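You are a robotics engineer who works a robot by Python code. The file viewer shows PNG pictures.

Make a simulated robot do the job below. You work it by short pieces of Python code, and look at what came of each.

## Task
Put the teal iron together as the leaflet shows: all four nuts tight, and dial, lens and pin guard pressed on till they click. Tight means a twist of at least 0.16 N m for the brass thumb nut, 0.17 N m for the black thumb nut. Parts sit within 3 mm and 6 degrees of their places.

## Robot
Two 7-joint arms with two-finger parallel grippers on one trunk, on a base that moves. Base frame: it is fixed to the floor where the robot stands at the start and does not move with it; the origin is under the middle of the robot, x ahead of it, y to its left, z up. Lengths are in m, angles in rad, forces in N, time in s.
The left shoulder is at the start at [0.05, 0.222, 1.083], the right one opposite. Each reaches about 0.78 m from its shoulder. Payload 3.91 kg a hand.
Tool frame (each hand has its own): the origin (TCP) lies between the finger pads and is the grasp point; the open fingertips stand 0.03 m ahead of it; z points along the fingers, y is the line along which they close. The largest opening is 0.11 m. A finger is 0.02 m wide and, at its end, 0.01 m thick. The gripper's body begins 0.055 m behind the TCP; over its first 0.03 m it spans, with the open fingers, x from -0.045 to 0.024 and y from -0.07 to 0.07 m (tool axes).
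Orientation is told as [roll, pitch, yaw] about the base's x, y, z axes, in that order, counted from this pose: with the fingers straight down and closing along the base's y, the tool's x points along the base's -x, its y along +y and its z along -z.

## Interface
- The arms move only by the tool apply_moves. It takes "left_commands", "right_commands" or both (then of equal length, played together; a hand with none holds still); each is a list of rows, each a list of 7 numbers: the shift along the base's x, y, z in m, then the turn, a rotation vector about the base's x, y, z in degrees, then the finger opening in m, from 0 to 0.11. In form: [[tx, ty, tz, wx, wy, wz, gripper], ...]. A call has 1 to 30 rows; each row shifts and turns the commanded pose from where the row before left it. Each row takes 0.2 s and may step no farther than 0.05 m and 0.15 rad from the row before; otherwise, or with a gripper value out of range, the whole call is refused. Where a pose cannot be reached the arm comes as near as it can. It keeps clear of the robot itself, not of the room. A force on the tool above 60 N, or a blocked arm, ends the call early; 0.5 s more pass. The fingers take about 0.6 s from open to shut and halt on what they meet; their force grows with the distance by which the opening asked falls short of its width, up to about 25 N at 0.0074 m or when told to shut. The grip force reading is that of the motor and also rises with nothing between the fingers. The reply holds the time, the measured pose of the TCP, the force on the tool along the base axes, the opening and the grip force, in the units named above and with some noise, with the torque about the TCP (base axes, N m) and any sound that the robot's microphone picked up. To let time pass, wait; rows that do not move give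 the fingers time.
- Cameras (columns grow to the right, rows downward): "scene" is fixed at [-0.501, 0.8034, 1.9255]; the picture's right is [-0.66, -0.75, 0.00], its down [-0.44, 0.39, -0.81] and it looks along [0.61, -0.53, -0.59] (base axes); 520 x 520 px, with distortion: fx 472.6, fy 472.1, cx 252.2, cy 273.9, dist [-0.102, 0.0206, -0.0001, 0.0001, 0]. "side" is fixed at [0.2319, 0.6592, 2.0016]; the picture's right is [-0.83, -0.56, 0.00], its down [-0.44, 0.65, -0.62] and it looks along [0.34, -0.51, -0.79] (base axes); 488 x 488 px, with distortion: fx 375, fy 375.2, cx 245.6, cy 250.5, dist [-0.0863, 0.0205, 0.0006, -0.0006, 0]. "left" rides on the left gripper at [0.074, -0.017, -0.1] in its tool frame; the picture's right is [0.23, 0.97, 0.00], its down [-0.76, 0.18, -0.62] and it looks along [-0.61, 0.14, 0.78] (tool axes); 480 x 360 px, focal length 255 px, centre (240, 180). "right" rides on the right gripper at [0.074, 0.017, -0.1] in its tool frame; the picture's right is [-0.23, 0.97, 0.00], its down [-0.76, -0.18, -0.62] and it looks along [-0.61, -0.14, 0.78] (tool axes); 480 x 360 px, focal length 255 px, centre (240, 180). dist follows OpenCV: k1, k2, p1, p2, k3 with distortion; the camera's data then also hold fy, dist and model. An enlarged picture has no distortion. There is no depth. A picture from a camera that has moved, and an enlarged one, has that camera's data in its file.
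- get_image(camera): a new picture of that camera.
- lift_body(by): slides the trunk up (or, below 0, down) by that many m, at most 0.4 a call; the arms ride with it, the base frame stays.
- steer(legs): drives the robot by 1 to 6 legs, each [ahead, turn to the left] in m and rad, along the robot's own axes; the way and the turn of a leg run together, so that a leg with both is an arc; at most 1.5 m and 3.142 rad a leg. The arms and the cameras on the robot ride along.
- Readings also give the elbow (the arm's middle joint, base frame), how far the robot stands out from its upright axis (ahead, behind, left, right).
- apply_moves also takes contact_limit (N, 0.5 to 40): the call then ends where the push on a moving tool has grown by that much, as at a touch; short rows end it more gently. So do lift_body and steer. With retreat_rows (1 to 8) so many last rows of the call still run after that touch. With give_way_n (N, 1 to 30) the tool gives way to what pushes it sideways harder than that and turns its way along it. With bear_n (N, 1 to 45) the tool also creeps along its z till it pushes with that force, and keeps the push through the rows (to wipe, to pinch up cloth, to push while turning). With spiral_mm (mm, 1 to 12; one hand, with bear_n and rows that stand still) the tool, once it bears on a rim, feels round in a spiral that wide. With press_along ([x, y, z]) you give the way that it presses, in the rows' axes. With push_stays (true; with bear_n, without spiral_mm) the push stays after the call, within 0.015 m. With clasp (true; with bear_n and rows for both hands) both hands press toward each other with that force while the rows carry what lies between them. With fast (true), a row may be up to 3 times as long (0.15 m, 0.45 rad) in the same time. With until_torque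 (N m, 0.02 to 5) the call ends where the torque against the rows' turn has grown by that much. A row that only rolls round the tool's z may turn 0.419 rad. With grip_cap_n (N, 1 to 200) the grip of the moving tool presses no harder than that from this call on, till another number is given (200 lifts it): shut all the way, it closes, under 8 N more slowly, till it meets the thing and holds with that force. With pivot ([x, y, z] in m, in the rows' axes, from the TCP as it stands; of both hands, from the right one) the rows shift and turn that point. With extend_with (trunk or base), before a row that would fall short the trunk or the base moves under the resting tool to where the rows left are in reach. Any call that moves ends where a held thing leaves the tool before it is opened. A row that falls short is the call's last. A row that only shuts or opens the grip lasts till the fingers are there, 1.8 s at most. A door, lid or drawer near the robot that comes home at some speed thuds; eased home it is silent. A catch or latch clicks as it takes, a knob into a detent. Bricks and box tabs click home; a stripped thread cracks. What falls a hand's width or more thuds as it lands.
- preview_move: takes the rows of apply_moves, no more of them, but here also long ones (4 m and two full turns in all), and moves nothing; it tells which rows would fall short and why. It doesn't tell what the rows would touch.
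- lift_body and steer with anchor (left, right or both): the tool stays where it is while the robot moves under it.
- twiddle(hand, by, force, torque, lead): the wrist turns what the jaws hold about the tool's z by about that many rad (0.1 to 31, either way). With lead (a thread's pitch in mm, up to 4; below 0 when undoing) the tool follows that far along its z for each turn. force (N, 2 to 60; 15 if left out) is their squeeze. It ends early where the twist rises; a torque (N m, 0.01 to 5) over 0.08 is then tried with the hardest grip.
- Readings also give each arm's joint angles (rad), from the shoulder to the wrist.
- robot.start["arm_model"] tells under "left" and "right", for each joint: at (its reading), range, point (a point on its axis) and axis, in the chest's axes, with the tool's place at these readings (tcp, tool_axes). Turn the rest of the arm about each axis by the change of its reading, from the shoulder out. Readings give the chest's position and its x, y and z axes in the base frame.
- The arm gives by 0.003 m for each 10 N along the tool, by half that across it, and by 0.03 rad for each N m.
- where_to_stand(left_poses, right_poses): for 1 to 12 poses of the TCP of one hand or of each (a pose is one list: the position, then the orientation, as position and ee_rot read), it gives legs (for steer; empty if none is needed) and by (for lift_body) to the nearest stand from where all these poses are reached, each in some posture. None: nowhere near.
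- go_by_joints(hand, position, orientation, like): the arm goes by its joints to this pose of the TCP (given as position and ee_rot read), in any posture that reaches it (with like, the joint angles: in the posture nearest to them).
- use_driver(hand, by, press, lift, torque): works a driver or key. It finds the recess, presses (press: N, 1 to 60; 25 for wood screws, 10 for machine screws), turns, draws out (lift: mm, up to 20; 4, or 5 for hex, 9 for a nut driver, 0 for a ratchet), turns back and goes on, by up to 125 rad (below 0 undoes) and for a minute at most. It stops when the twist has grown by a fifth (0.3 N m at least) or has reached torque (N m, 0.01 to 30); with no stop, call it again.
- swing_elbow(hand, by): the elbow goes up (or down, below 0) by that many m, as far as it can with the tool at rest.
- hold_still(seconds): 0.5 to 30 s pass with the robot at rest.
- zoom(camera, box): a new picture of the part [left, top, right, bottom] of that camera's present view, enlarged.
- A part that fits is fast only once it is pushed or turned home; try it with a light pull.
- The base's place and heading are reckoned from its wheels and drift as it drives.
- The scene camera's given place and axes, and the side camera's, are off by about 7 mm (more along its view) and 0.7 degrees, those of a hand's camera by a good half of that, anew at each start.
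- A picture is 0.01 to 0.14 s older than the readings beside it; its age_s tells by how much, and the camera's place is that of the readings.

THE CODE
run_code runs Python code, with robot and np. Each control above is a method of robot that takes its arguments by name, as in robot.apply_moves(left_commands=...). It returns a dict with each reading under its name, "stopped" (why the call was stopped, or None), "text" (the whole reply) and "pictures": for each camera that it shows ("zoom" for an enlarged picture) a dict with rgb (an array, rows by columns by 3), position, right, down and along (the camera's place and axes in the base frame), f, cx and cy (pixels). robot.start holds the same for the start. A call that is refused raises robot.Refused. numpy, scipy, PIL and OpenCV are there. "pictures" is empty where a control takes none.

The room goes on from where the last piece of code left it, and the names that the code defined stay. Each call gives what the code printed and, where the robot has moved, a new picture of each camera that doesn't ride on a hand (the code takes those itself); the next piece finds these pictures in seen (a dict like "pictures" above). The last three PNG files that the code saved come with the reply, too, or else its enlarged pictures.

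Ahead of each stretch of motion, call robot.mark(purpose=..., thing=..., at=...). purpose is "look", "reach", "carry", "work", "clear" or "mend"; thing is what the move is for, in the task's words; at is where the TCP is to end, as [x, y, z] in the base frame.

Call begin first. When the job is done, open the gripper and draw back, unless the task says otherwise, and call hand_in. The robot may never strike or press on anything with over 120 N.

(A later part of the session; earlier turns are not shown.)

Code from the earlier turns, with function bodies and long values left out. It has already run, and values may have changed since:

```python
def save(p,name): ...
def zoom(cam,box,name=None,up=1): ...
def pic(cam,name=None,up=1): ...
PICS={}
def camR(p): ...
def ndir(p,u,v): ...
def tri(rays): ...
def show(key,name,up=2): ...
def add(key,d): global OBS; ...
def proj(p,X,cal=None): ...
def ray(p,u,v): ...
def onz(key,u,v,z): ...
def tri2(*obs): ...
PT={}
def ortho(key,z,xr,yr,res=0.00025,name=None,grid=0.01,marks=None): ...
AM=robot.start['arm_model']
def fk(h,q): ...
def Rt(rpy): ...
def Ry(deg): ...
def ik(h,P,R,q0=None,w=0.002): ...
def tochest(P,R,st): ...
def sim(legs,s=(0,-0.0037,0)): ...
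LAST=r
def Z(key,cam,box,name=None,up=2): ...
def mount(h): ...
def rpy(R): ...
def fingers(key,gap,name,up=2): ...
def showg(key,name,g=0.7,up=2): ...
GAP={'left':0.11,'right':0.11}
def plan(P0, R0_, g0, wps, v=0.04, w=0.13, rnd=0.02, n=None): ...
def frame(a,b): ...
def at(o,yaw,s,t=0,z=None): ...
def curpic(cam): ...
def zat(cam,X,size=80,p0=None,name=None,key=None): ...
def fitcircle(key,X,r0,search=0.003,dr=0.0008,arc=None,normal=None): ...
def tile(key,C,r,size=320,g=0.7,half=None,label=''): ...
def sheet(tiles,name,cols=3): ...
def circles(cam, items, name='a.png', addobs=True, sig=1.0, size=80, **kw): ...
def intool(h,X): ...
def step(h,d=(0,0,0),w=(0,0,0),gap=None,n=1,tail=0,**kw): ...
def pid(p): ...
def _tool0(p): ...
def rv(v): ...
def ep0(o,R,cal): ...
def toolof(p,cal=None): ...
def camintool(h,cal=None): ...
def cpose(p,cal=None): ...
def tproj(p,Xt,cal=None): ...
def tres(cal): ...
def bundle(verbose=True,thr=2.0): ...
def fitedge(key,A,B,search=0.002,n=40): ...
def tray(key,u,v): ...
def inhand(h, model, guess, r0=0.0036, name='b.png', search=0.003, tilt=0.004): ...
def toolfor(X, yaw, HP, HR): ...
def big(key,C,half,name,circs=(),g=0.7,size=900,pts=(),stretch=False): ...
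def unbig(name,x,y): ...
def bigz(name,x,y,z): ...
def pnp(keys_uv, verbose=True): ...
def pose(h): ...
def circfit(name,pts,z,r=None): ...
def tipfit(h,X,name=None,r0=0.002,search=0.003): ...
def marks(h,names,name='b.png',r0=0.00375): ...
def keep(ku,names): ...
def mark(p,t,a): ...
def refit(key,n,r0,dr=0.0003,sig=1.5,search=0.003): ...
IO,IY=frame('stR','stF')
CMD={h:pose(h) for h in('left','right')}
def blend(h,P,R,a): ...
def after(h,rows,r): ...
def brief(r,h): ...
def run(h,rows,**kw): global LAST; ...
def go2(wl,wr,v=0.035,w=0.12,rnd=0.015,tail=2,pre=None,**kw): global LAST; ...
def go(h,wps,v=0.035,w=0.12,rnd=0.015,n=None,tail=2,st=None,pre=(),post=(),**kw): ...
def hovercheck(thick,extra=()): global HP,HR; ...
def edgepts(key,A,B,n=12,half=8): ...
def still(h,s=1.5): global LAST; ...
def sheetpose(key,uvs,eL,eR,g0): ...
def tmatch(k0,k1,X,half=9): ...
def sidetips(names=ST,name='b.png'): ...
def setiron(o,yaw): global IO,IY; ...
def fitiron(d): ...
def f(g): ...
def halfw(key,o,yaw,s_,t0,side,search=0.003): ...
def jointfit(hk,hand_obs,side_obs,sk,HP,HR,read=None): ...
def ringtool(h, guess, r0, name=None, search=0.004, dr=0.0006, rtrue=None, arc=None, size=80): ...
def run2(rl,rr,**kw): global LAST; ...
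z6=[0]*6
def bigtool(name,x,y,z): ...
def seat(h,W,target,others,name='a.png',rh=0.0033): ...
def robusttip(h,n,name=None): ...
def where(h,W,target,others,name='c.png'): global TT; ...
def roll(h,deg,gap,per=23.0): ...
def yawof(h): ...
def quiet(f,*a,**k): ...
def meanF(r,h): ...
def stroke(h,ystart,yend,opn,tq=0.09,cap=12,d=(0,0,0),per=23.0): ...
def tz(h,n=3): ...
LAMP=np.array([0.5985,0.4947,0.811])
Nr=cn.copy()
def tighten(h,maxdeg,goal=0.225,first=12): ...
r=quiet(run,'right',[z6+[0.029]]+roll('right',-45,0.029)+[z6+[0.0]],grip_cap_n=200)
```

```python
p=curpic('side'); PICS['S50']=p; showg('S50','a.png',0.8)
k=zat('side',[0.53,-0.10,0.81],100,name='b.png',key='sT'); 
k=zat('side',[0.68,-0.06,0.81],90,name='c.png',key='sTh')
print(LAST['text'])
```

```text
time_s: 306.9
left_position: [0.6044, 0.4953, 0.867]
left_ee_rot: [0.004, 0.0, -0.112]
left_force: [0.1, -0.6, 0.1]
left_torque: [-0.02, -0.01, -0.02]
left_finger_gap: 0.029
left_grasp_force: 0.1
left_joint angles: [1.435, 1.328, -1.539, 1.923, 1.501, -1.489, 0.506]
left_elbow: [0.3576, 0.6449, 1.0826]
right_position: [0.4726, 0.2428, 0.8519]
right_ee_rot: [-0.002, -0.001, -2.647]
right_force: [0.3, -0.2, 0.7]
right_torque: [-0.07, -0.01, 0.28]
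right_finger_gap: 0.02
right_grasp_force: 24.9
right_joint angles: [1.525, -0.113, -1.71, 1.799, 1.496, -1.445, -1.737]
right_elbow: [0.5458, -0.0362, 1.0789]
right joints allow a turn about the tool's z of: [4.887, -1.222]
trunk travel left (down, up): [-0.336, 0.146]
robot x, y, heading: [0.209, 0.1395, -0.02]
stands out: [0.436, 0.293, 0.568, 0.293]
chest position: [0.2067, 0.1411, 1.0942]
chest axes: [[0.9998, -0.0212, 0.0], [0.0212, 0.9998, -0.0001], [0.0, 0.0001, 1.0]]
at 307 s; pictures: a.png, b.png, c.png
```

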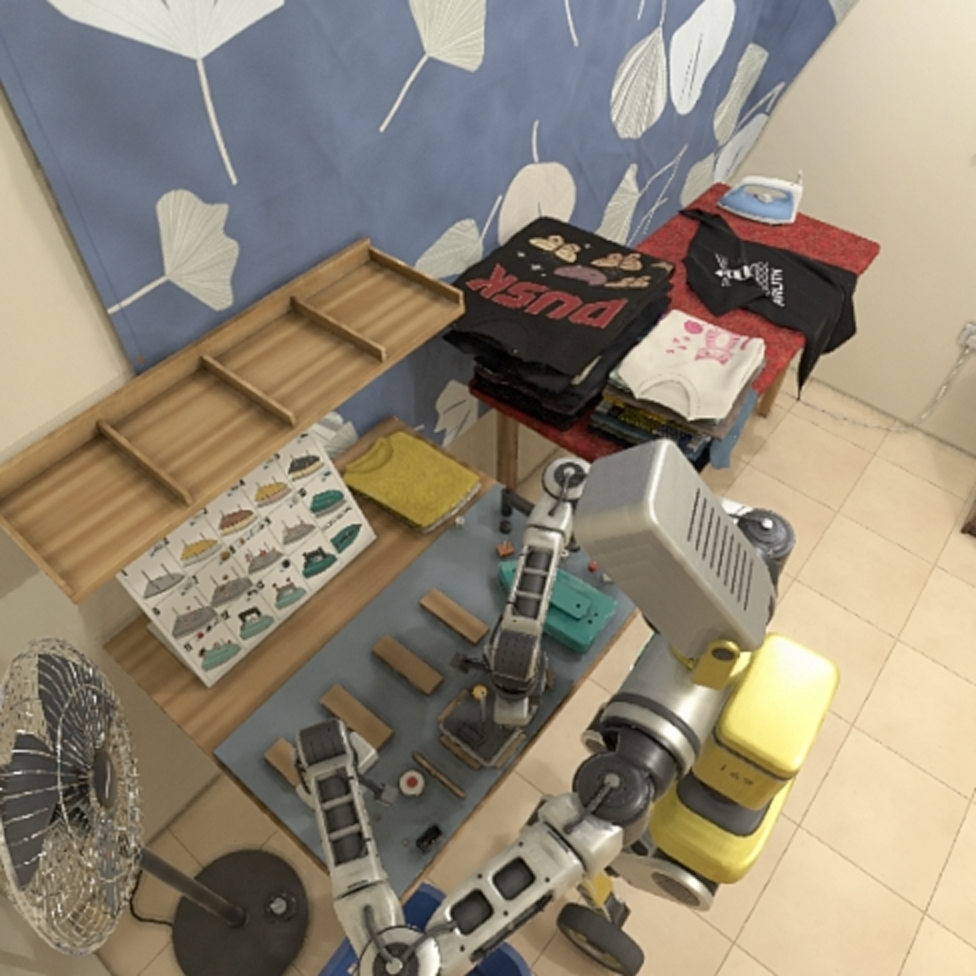

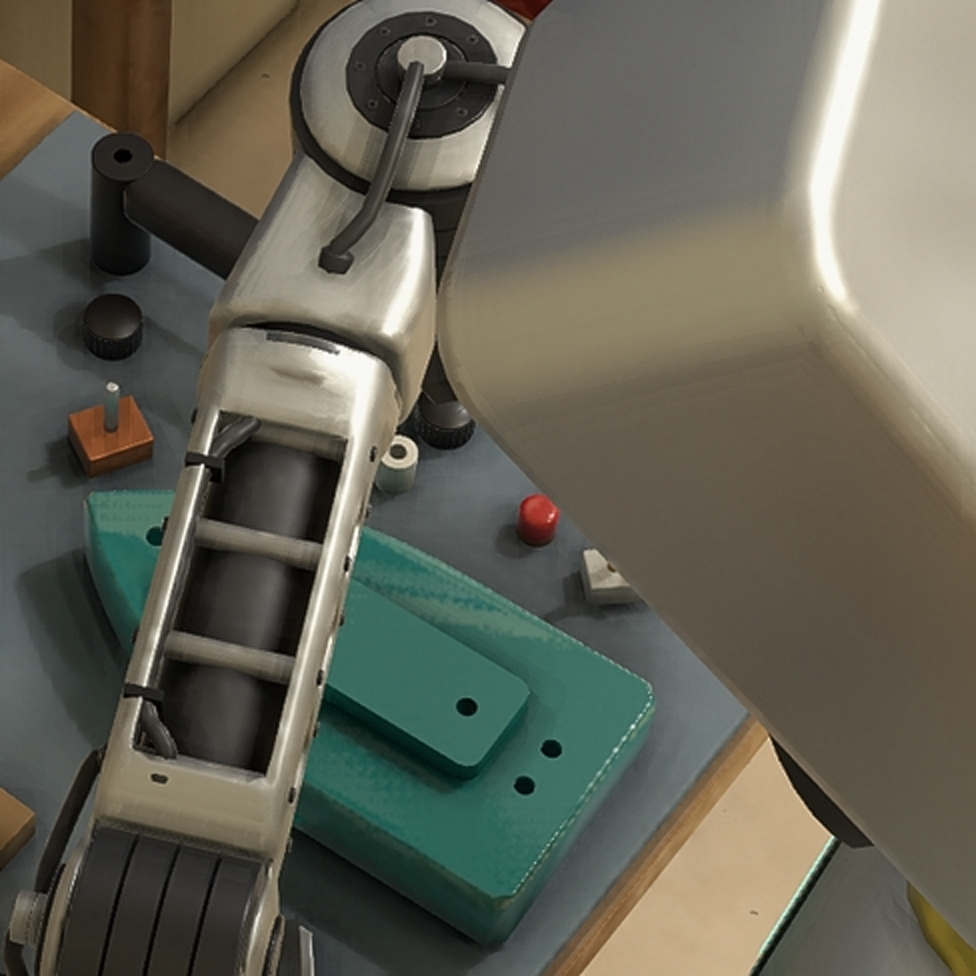

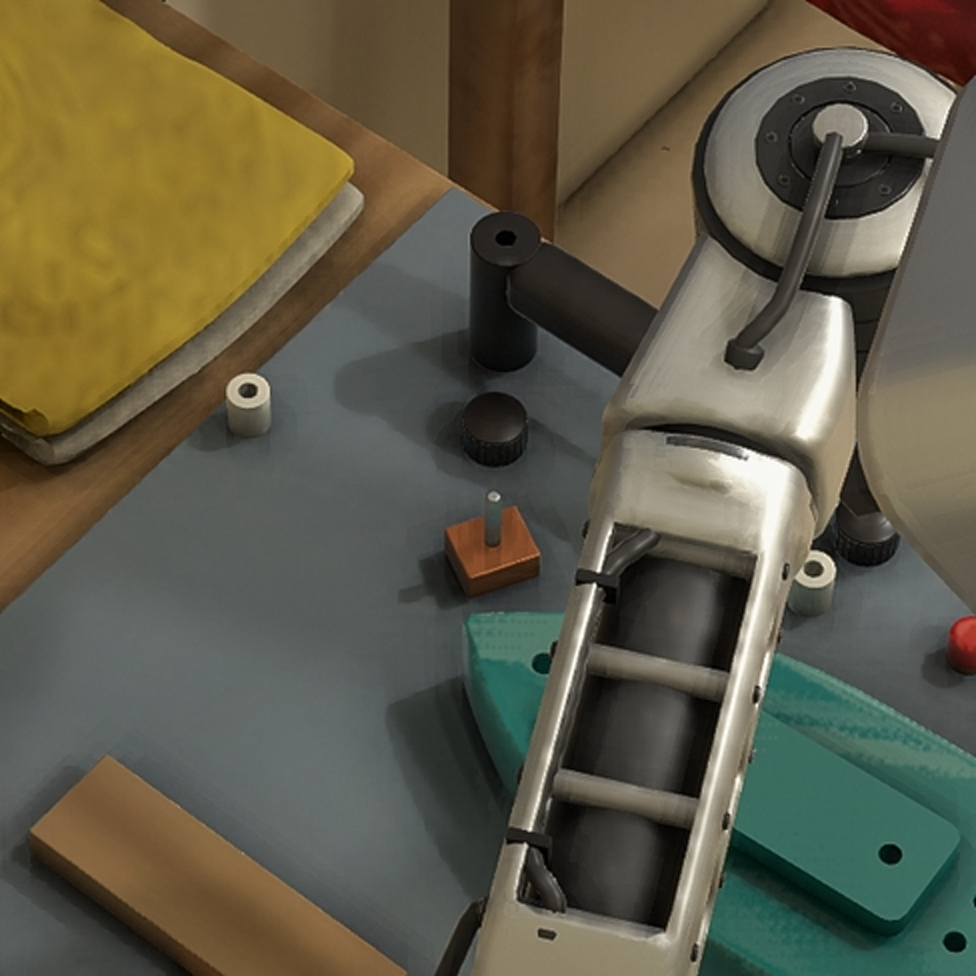

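```python
cs=np.array([onz('sTh',u,v,0.806) for u,v in [(445,527),(515,507),(540,553),(468,575)]]); print(cs, cs.mean(0))
for i in range(4):
    d=cs[(i+1)%4]-cs[i]; print(np.linalg.norm(d), np.degrees(np.arctan2(d[1],d[0])))
print(onz('sTh',494,497,0.832), onz('sTh',494,415,0.806))
PICS['R50']=curpic('right'); showg('R50','a.png')
PICS['L50']=curpic('left'); showg('L50','b.png')
Z('leaf','side',[60,210,195,345],'c.png')
print([k for k in PICS if not k.startswith('z')])
```

```text
[[ 0.6893 -0.0418  0.806 ]
 [ 0.673  -0.0631  0.806 ]
 [ 0.6546 -0.051   0.806 ]
 [ 0.671  -0.0288  0.806 ]] [ 0.672  -0.0462  0.806 ]
0.026799943548813914 -127.41435598950774
0.02198402686464373 146.61569179221223
0.02754312483584871 53.62208699574797
0.022442368304763725 -35.35527613335369
[ 0.6719 -0.0468  0.832 ] [ 0.7018 -0.0938  0.806 ]
['sc1', 'sc2', 'sd1', 'sd2', 'sd3', 'l1', 'l2', 'l3', 'l4', 'r1', 'r2', 'r0', 'g1', 'g2', 'fl', 'fl2', 'sh1', 'sh2', 't1', 't2', 't3', 'sd4', 'sd5', 't4', 't5', 'L1a', 'L1b', 'R1a', 'Lf1', 'Lf2', 'Lf0', 'Rf1', 'Rf2', 'Rf0', 'L2', 'L3', 'sdi', 'L4', 'L5', 'L6', 'R2', 'L7', 'L8', 'side0', 'L9', 'L10', 's1', 's2', 'L11', 'L12', 'L13', 'L14', 'L15', 'L16', 'stmp', 'L17', 'L18', 'L19', 'L20', 'L21', 'R3', 's3', 'L22', 'R4', 'L23', 'R5', 'L24', 'L25', 'R6', 'L26', 'k0', 'k1', 's4', 'L27', 'R7', 'S50', 'sT', 'sTh', 'R50', 'L50', 'leaf']
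at 307 s; pictures: a.png, b.png, c.png
```

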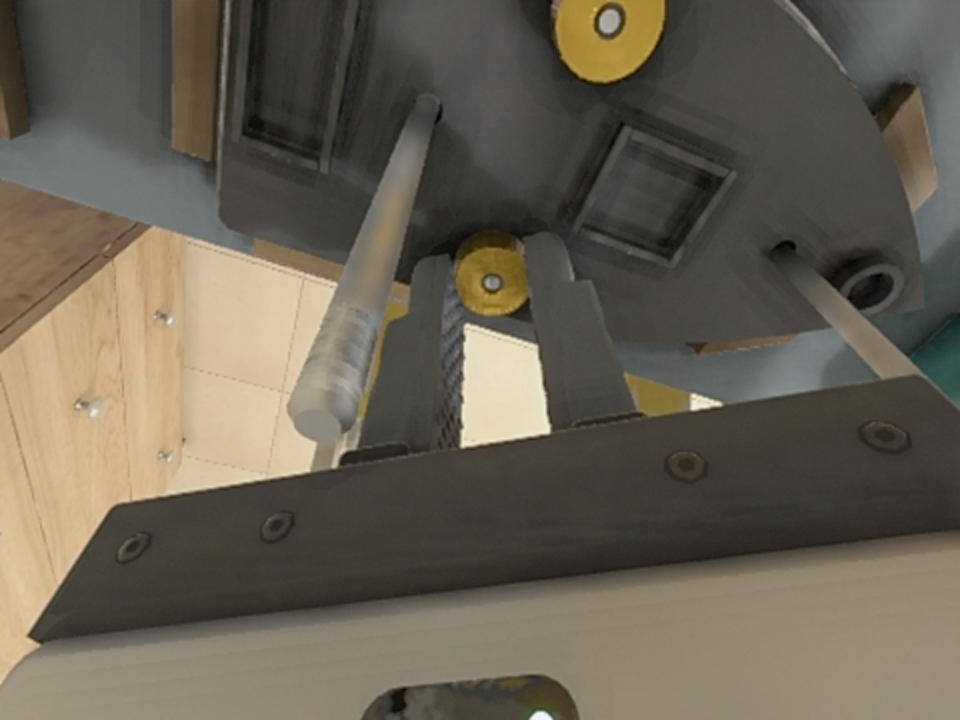

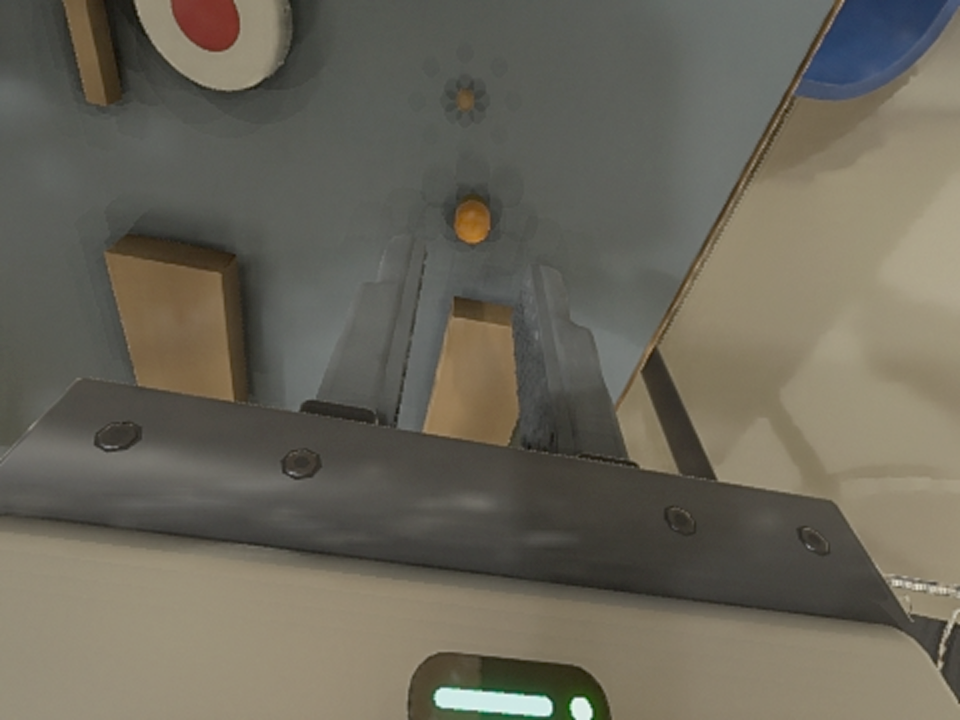

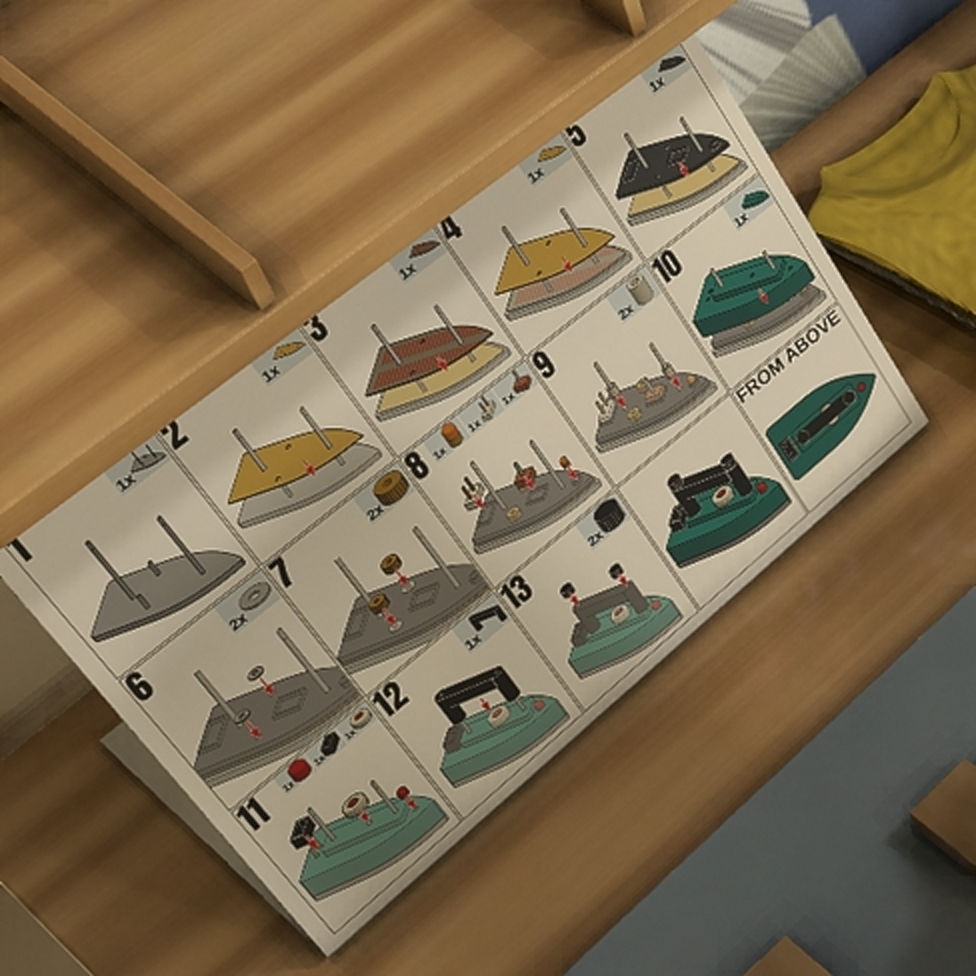

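```python
TT=[]
obs=[robusttip('right',n) for n in ['stR','stSfar','stSnear']]; sheet(TT,'c.png',3)
P,R=pnp(obs); print(P,rpy(R))
k=zat('right',at(IO,IY,0.063,0,0.82),130,key='Rth')
ortho('Rth',0.820,(0.475,0.535),(0.175,0.24),0.00007,'a.png',0.01)
k=zat('right',at(IO,IY,-0.033,0,0.82),130,key='Rte')
ortho('Rte',0.820,(0.48,0.55),(0.275,0.335),0.00007,'b.png',0.01)
```

```text
pose offset [ 2.1   1.31 -0.88  1.44 -0.98  0.7 ] res [ 0.1  0.1 -0.3 -0.4 -0.2 -0.8]
[0.4733 0.2423 0.852 ] [  -0.1695    0.0534 -151.6783]
at 307 s; pictures: c.png, a.png, b.png
```

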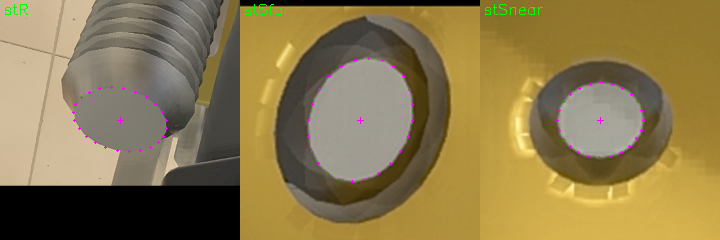

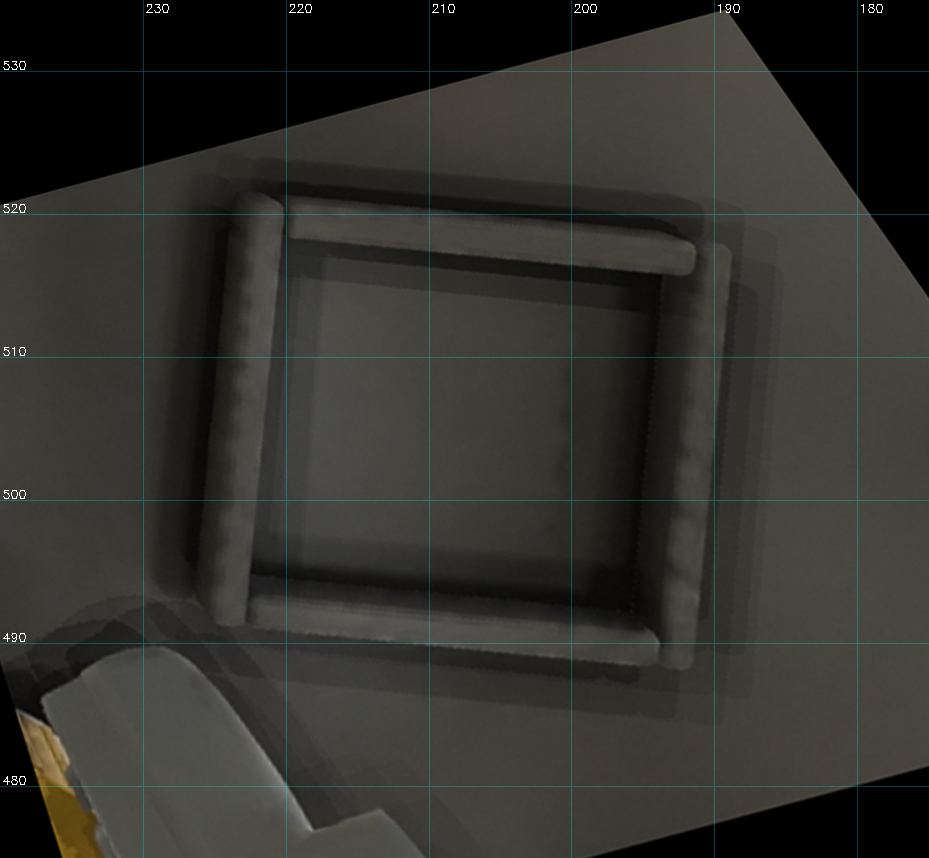

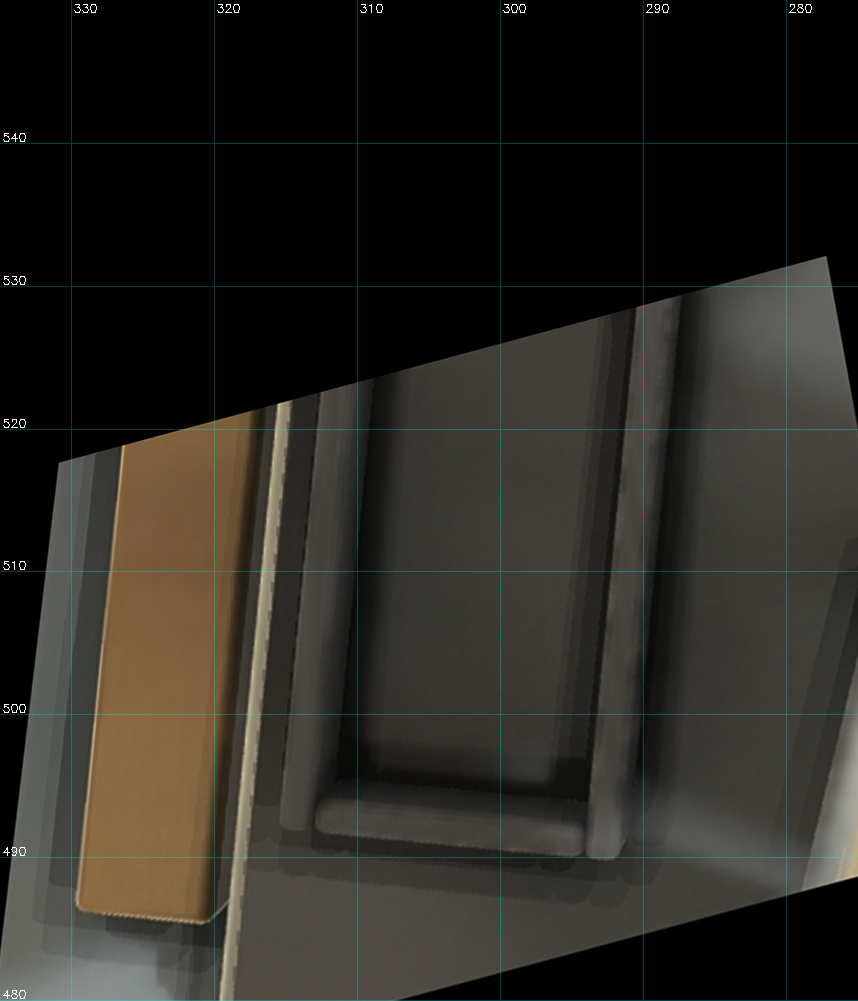

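```python
print(LAMP)
k=zat('left',[0.599,0.494,0.803],80,key='Llamp')
big('Llamp',np.array([0.599,0.494,0.803]),0.016,'a.png',[([0.599,0.494,0.792],0.006),([0.599,0.494,0.805],0.006)],size=800)
k=zat('right',at(IO,IY,0.139,0.0008,0.822),80,key='Rsock')
C,r_,s=fitcircle('Rsock',at(IO,IY,0.139,0.0008,0.822),0.009,dr=0.001); print(C,r_,s)
big('Rsock',C,0.016,'b.png',[(C,r_),(C,0.0064)],size=800,stretch=True)
k=zat('scene',[0.599,0.494,0.803],87,key='sclamp'); big('sclamp',np.array([0.599,0.494,0.803]),0.06,'c.png',size=600)
```

```text
[0.5985 0.4947 0.811 ]
[0.4974 0.1319 0.822 ] 0.009064921946397162 4.2060376167289855
at 307 s; pictures: a.png, b.png, c.png
```

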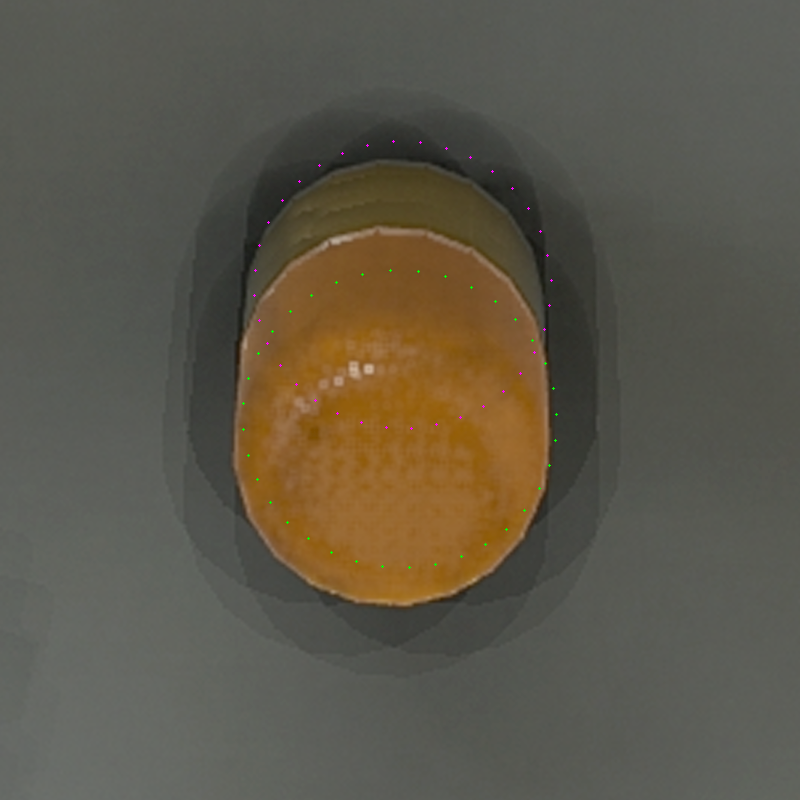

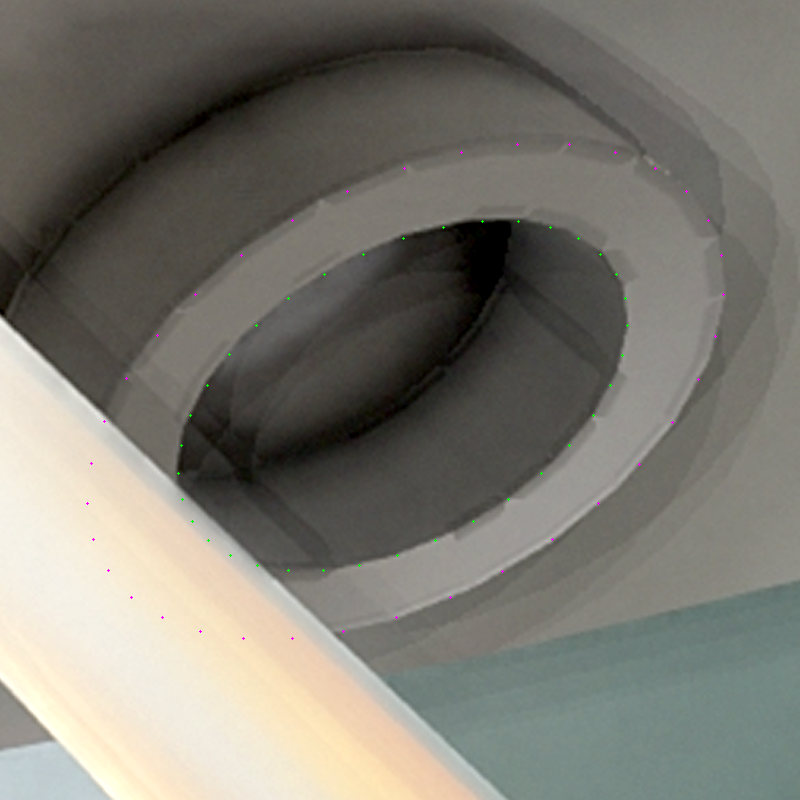

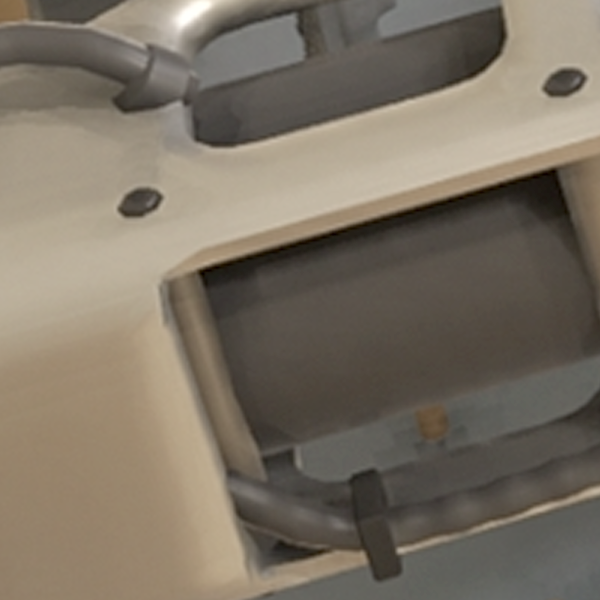

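```python
def go2(wl,wr,v=0.035,w=0.12,rnd=0.015,tail=2,pre=None,post=None,vv=None,**kw):
    global LAST
    rows={}
    for h,wp in(('left',wl),('right',wr)):
        P,R=CMD[h]; pr=list((pre or {}).get(h,[])); rows[h]=pr+(plan(P,R,pr[-1][6] if pr else GAP[h],wp,(vv or {}).get(h,v),w,rnd) if wp else [])+list((post or {}).get(h,[]))
        if not rows[h]: rows[h]=[z6+[GAP[h]]]
    N=max(len(x) for x in rows.values())+tail
    for h in rows: rows[h]+=[[0,0,0,0,0,0,rows[h][-1][6]]]*(N-len(rows[h])); rows[h]=[[float(x) for x in q] for q in rows[h]]
    pv=robot.preview_move(left_commands=rows['left'][:30],right_commands=rows['right'][:30])
    if 'every row is in reach' not in pv['text']: print('PREVIEW',pv['text']); raise Exception('preview')
    print('rows',N)
    for i in range(0,N,30):
        r=robot.apply_moves(left_commands=rows['left'][i:i+30],right_commands=rows['right'][i:i+30],**kw); LAST=r
        if r['stopped']: break
    for h in rows: brief(r,h); after(h,rows[h],r)
    return r
SOCK=np.array([0.4974,0.1319,0.822])
Lp=np.array([0.5998,0.4937,0.792]); Pl,Rl=pose('left'); CMD['left']=(Pl,CMD['left'][1])
Gl=Lp-Ry(-6)@[0.005,0,0]; Gl[2]=0.8297
TB=(PT['pinA']+PT['pinB'])/2
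Pr,Rr=CMD['right']
Hr=np.array([TB[0],TB[1],0.872])
mark('reach','lamp (left hand) and terminal block (right hand)',Hr)
r=go2([(Gl,Ry(-6),0.028)],[(Pr+[0,0,0.135],Rr,0.031),([0.467,0.10,0.985],Ry(175),0.04),(Hr+[0,0.03,0.06],Ry(132),0.054),(Hr,Ry(128.7),0.054)],v=0.042,w=0.14,
  pre={'right':[z6+[0.031]]},post={'left':[z6+[0.028]]*2+[z6+[0.0]]*5},vv={'left':0.012},grip_cap_n=12)
PICS['R51']=curpic('right'); showg('R51','a.png'); PICS['L51']=curpic('left'); showg('L51','b.png')
```

```text
PREVIEW right hand would fall short: row 16 (row 16: joint 4 at its end (1 is at the shoulder); short by 0.036 m and 0.07 rad; the last pose is in reach with the trunk moved by 0.05 m; with extend_with the robot looks for a place from which the rows are in reach)
Traceback (most recent call last):
  File "code112", line 24, in <module>
    r=go2([(Gl,Ry(-6),0.028)],[(Pr+[0,0,0.135],Rr,0.031),([0.467,0.10,0.985],Ry(175),0.04),(Hr+[0,0.03,0.06],Ry(132),0.054),(Hr,Ry(128.7),0.054)],v=0.042,w=0.14,
  File "code112", line 10, in go2
    if 'every row is in reach' not in pv['text']: print('PREVIEW',pv['text']); raise Exception('preview')
                                                                               ^^^^^^^^^^^^^^^^^^^^^^^^^^
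Exception: preview
at 307 s; pictures: scene, side
```

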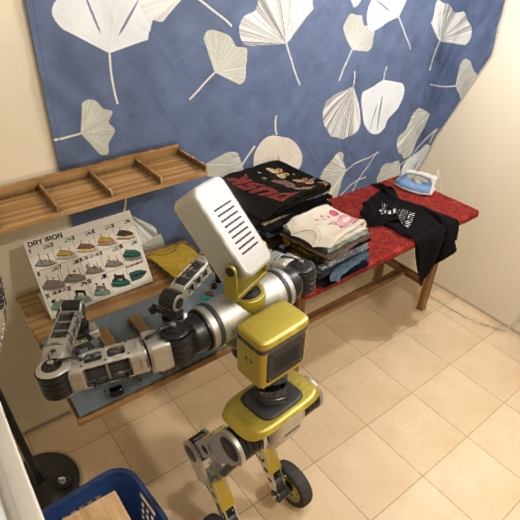

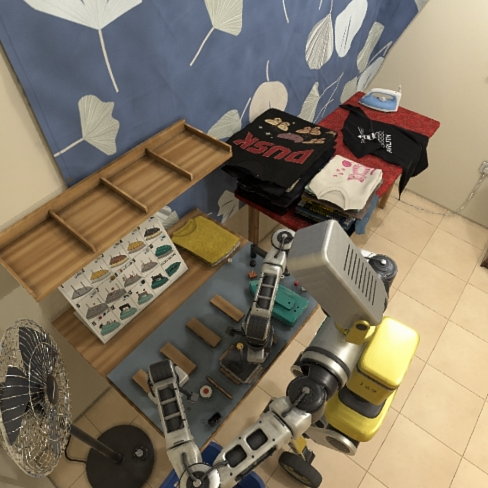

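```python
print(AM['right'])
def PO(P,yaw): return [float(x) for x in P]+[0,0,float(np.radians((yaw+180)%360-180))]
print(robot.where_to_stand(right_poses=[PO([0.465,-0.105,0.825],128.7),PO([0.465,-0.105,0.88],128.7),PO([0.513,0.302,0.86],84),PO([0.513,0.302,0.98],84),PO([0.78,-0.05,0.83],84),PO([0.51,-0.103,0.9],84)]))
```

```text
{'at': [1.88618, 0.44541, -1.22941, 1.63502, 1.91759, -2.00992, 1.3179], 'range': [[-1.15192, 2.96706], [-0.40143, 2.56563], [-2.56563, 2.56563], [0.03491, 2.51327], [-2.86234, 2.86234], [-2.00713, 2.00713], [-3.00197, 3.00197]], 'point': [[0.05, -0.1578, 0.0], [0.05, -0.2222, 0.0], [0.1266, -0.2607, 0.025], [0.311, -0.3334, 0.0922], [0.3493, -0.2602, 0.1375], [0.3937, -0.0886, 0.2208], [0.3937, -0.0886, 0.1658]], 'axis': [[0.0, -1.0, 0.0], [0.3101, 0.0, -0.9507], [0.858, -0.4308, 0.2799], [-0.4293, -0.3021, 0.8511], [0.2264, 0.8763, 0.4253], [0.9682, -0.2503, 0.0001], [0.0002, 0.0001, -1.0]], 'slides': [False, False, False, False, False, False, False], 'tcp': [0.3937, -0.0886, 0.0308], 'tool_axes': [[-1.0, 0.0001, -0.0002], [0.0001, 1.0, 0.0001], [0.0002, 0.0001, -1.0]]}
{'stopped': None, 'text': 'legs: []\nby: 0.1', 'legs': [], 'by': 0.1, 'pictures': {}}
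at 307 s; pictures: scene, side
```

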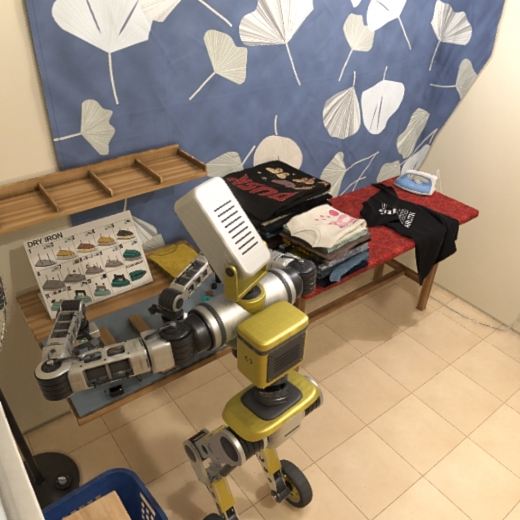

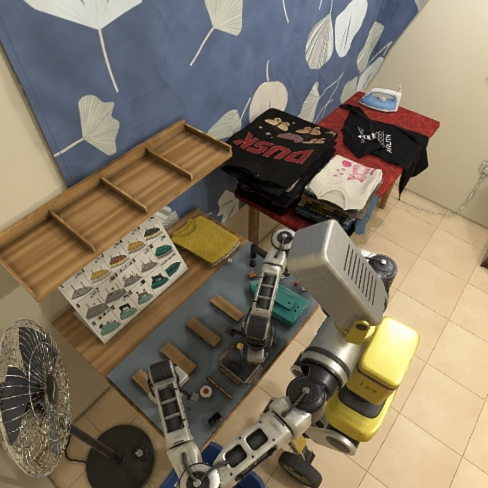

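```python
def chk(h,P,yaw,dz,q0,R=None):
    p,r=tochest(P,Ry(yaw) if R is None else R,[0.2067,0.1411,-0.0212,1.0942+dz]); q,e=ik(h,p,r,q0)
    rg=np.array(AM[h]['range']); m=np.minimum(q-rg[:,0],rg[:,1]-q); el=fk(h,q)[2][3]
    return q,e,m,el+[0.2067,0.1411,1.0942+dz]
for dz in (0.11,0.135):
    print('dz',dz)
    q=np.array(LAST['right_joint angles'])
    for nm,P,y in [('up',[0.473,0.242,0.985],208),('via',[0.5,0.08,0.98],175),('via2',[0.48,-0.05,0.9],140),('hover',[0.465,-0.105,0.868],128.7),('grip',[0.465,-0.105,0.826],128.7),('lift',[0.47,-0.1,0.885],128),('via',[0.53,0.05,0.97],100),('over',[0.513,0.302,0.99],84.45),('term',[0.513,0.302,0.853],84.45),('via',[0.6,0.1,0.98],70),('th',[0.672,-0.046,0.825],55),('sp1',[0.78,-0.05,0.83],84),('hand',[0.668,-0.126,0.87],84),('lens',[0.51,-0.103,0.83],84),('cover',[0.53,0.005,0.86],0)]:
        q,e,m,el=chk('right',P,y,dz,q); print(nm,np.round(q,2),'e %.4f'%e,'marg %.2f j%d'%(m.min(),m.argmin()+1),np.round(el,2))
    q=np.array(LAST['left_joint angles'])
    for nm,P,y in [('up',[0.605,0.493,0.965],-6),('via',[0.55,0.3,0.98],-50),('sock',[0.497,0.127,0.854],-80),('via',[0.55,0.3,0.98],-50),('guard',[0.475,0.467,0.83],-10),('dial',[0.549,0.416,0.83],0),('place',[0.513,0.302,0.87],-95)]:
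        q,e,m,el=chk('left',P,y,dz,q); print(nm,np.round(q,2),'e %.4f'%e,'marg %.2f j%d'%(m.min(),m.argmin()+1),np.round(el,2))
```

```text
dz 0.11
up [ 1.56 -0.11 -1.66  1.81  1.54 -1.48 -1.73] e 0.0000 marg 0.29 j2 [ 0.55 -0.03  1.2 ]
via [ 1.57  0.47 -1.7   2.21  1.49 -1.47 -1.33] e 0.0000 marg 0.30 j4 [ 0.53 -0.2   1.2 ]
via2 [ 1.38  0.98 -1.87  2.37  1.16 -1.34 -1.01] e 0.0000 marg 0.14 j4 [ 0.43 -0.32  1.16]
hover [ 1.3   1.2  -1.94  2.36  1.04 -1.23 -0.99] e 0.0000 marg 0.15 j4 [ 0.38 -0.35  1.16]
grip [ 1.21  1.13 -1.98  2.26  0.94 -1.14 -0.96] e 0.0000 marg 0.25 j4 [ 0.39 -0.34  1.15]
lift [ 1.34  1.19 -1.9   2.38  1.1  -1.27 -0.98] e 0.0000 marg 0.13 j4 [ 0.38 -0.35  1.17]
via [ 1.5   0.59 -1.66  2.16  1.45 -1.5  -0.19] e 0.0000 marg 0.35 j4 [ 0.51 -0.23  1.18]
over [ 1.5  -0.28 -1.59  1.45  1.51 -1.56  0.24] e 0.0000 marg 0.12 j2 [0.54 0.02 1.18]
term [ 1.26 -0.31 -1.84  1.29  1.33 -1.33  0.18] e 0.0000 marg 0.09 j2 [0.52 0.03 1.12]
via [ 1.54  0.38 -1.65  1.81  1.52 -1.49  0.19] e 0.0000 marg 0.52 j6 [ 0.54 -0.17  1.19]
th [ 1.29  0.61 -1.79  1.47  1.36 -1.18 -0.06] e 0.0000 marg 0.78 j3 [ 0.5  -0.24  1.13]
sp1 [ 1.27  0.29 -1.68  0.74  1.52 -1.23 -1.  ] e 0.0001 marg 0.69 j2 [ 0.53 -0.15  1.12]
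hand [ 1.34  0.84 -1.71  1.57  1.41 -1.26 -0.72] e 0.0000 marg 0.75 j6 [ 0.46 -0.29  1.15]
lens [ 1.16  1.08 -1.81  2.13  1.05 -1.19 -0.3 ] e 0.0000 marg 0.38 j4 [ 0.4  -0.33  1.14]
cover [ 1.04  0.73 -1.55  2.09  1.06 -1.48  1.35] e 0.0001 marg 0.43 j4 [ 0.46 -0.26  1.09]
up [ 1.41  1.32 -1.55  1.91  1.49 -1.46  0.52] e 0.0000 marg 0.55 j6 [0.35 0.65 1.19]
via [ 1.46  0.89 -1.57  2.22  1.46 -1.54  0.48] e 0.0000 marg 0.30 j4 [0.46 0.58 1.18]
sock [ 1.22  0.24 -1.8   1.92  1.14 -1.41  0.38] e 0.0000 marg 0.60 j6 [0.53 0.41 1.1 ]
via [ 1.45  0.89 -1.57  2.22  1.46 -1.54  0.48] e 0.0000 marg 0.30 j4 [0.46 0.58 1.18]
guard [ 1.11  1.44 -1.84  2.2   1.04 -1.04  0.76] e 0.0000 marg 0.31 j4 [0.31 0.66 1.17]
dial [ 1.16  1.15 -1.76  2.02  1.15 -1.15  0.99] e 0.0000 marg 0.49 j4 [0.38 0.63 1.15]
place [ 1.36  0.86 -1.92  2.22  1.14 -1.27 -0.18] e 0.0000 marg 0.29 j4 [0.46 0.58 1.15]
dz 0.135
up [ 1.52 -0.11 -1.72  1.8   1.49 -1.45 -1.73] e 0.0000 marg 0.29 j2 [ 0.55 -0.03  1.21]
via [ 1.53  0.47 -1.76  2.2   1.42 -1.42 -1.33] e 0.0000 marg 0.32 j4 [ 0.53 -0.2   1.22]
via2 [ 1.34  0.96 -1.92  2.33  1.09 -1.29 -1.  ] e 0.0000 marg 0.19 j4 [ 0.44 -0.31  1.18]
hover [ 1.26  1.16 -1.98  2.31  0.98 -1.17 -0.97] e 0.0000 marg 0.21 j4 [ 0.38 -0.35  1.18]
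grip [ 1.17  1.09 -2.01  2.2   0.89 -1.08 -0.94] e 0.0000 marg 0.32 j4 [ 0.39 -0.34  1.16]
lift [ 1.3   1.16 -1.95  2.33  1.03 -1.21 -0.96] e 0.0000 marg 0.18 j4 [ 0.39 -0.35  1.18]
via [ 1.44  0.59 -1.69  2.14  1.37 -1.47 -0.19] e 0.0000 marg 0.37 j4 [ 0.51 -0.23  1.19]
over [ 1.43 -0.28 -1.61  1.44  1.44 -1.55  0.23] e 0.0000 marg 0.12 j2 [0.53 0.02 1.19]
term [ 1.19 -0.32 -1.85  1.24  1.27 -1.32  0.15] e 0.0000 marg 0.08 j2 [0.51 0.03 1.12]
via [ 1.47  0.38 -1.65  1.79  1.45 -1.48  0.18] e 0.0000 marg 0.53 j6 [ 0.54 -0.17  1.2 ]
th [ 1.22  0.58 -1.77  1.4   1.33 -1.15 -0.08] e 0.0000 marg 0.80 j3 [ 0.5  -0.23  1.14]
sp1 [ 1.22  0.24 -1.65  0.64  1.49 -1.2  -1.06] e 0.0001 marg 0.60 j4 [ 0.53 -0.13  1.13]
hand [ 1.26  0.82 -1.69  1.52  1.37 -1.23 -0.74] e 0.0000 marg 0.78 j6 [ 0.46 -0.29  1.16]
lens [ 1.07  1.05 -1.78  2.07  1.   -1.16 -0.31] e 0.0000 marg 0.44 j4 [ 0.4  -0.33  1.15]
cover [ 0.93  0.72 -1.5   2.03  0.98 -1.47  1.31] e 0.0000 marg 0.48 j4 [ 0.45 -0.26  1.09]
up [ 1.37  1.3  -1.58  1.89  1.45 -1.39  0.52] e 0.0000 marg 0.62 j6 [0.35 0.64 1.21]
via [ 1.41  0.88 -1.62  2.2   1.39 -1.49  0.47] e 0.0000 marg 0.31 j4 [0.46 0.58 1.2 ]
sock [ 1.17  0.23 -1.83  1.87  1.09 -1.37  0.36] e 0.0000 marg 0.63 j6 [0.53 0.41 1.11]
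via [ 1.4   0.88 -1.61  2.2   1.39 -1.5   0.47] e 0.0000 marg 0.31 j4 [0.46 0.58 1.19]
guard [ 1.05  1.39 -1.85  2.14  0.99 -0.99  0.79] e 0.0000 marg 0.38 j4 [0.32 0.65 1.19]
dial [ 1.1   1.12 -1.77  1.96  1.11 -1.1   1.  ] e 0.0000 marg 0.55 j4 [0.39 0.62 1.16]
place [ 1.33  0.83 -1.96  2.17  1.08 -1.21 -0.18] e 0.0000 marg 0.34 j4 [0.46 0.57 1.17]
at 307 s; pictures: none, as the robot has not moved
```

```python
mark('reach','lamp',Gl)
r=go2([(Gl,Ry(-6),0.028)],[],v=0.012,pre={'right':[z6+[0.031]]},tail=2,grip_cap_n=12)
r=run('left',[z6+[0.0]]*2,grip_cap_n=12)
PICS['L51']=curpic('left'); showg('L51','a.png')
P,R=pose('left'); k=zat('left',P+R@[0.005,0,0.028],80,key='Llamp2'); big('Llamp2',P+R@[0.005,0,0.028],0.016,'b.png',[(P+R@[0.005,0,0.0377],0.006)],size=800)
PICS['R51']=curpic('right'); showg('R51','c.png')
```

```text
rows 7
left t 308.4 P [0.6061 0.4943 0.8308] rpy [ 0.27 -0.09 -6.5 ] read [0.6046, 0.4929, 0.8304] F [0.0, 0.5, -0.4] T [0.01, 0.0, -0.01] gap 0.029 0.0 stopped: None
   true-cmd mm [1.3 1.1 1.1] [ 0.26 -0.12 -0.5 ]
right t 308.4 P [0.4707 0.2421 0.8524] rpy [  -0.41   -0.14 -152.58] read [0.4726, 0.2427, 0.8519] F [-0.4, -0.7, 0.6] T [0.03, -0.01, 0.03] gap 0.0308 0.1 stopped: None
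   true-cmd mm [-0.5  0.2 -0. ] [ 0.09  0.24 -0.73]
left t 310.0 P [0.606  0.4943 0.831 ] rpy [ 0.27 -0.12 -6.5 ] read [0.6046, 0.4929, 0.8307] F [-0.1, 0.7, -0.4] T [-0.03, 0.0, 0.0] gap 0.0107 11.0 stopped: None
   true-cmd mm [0.9 0.8 1.1] [ 0.19 -0.11 -0.37]
at 310 s; pictures: scene, side, a.png, b.png, c.png
```

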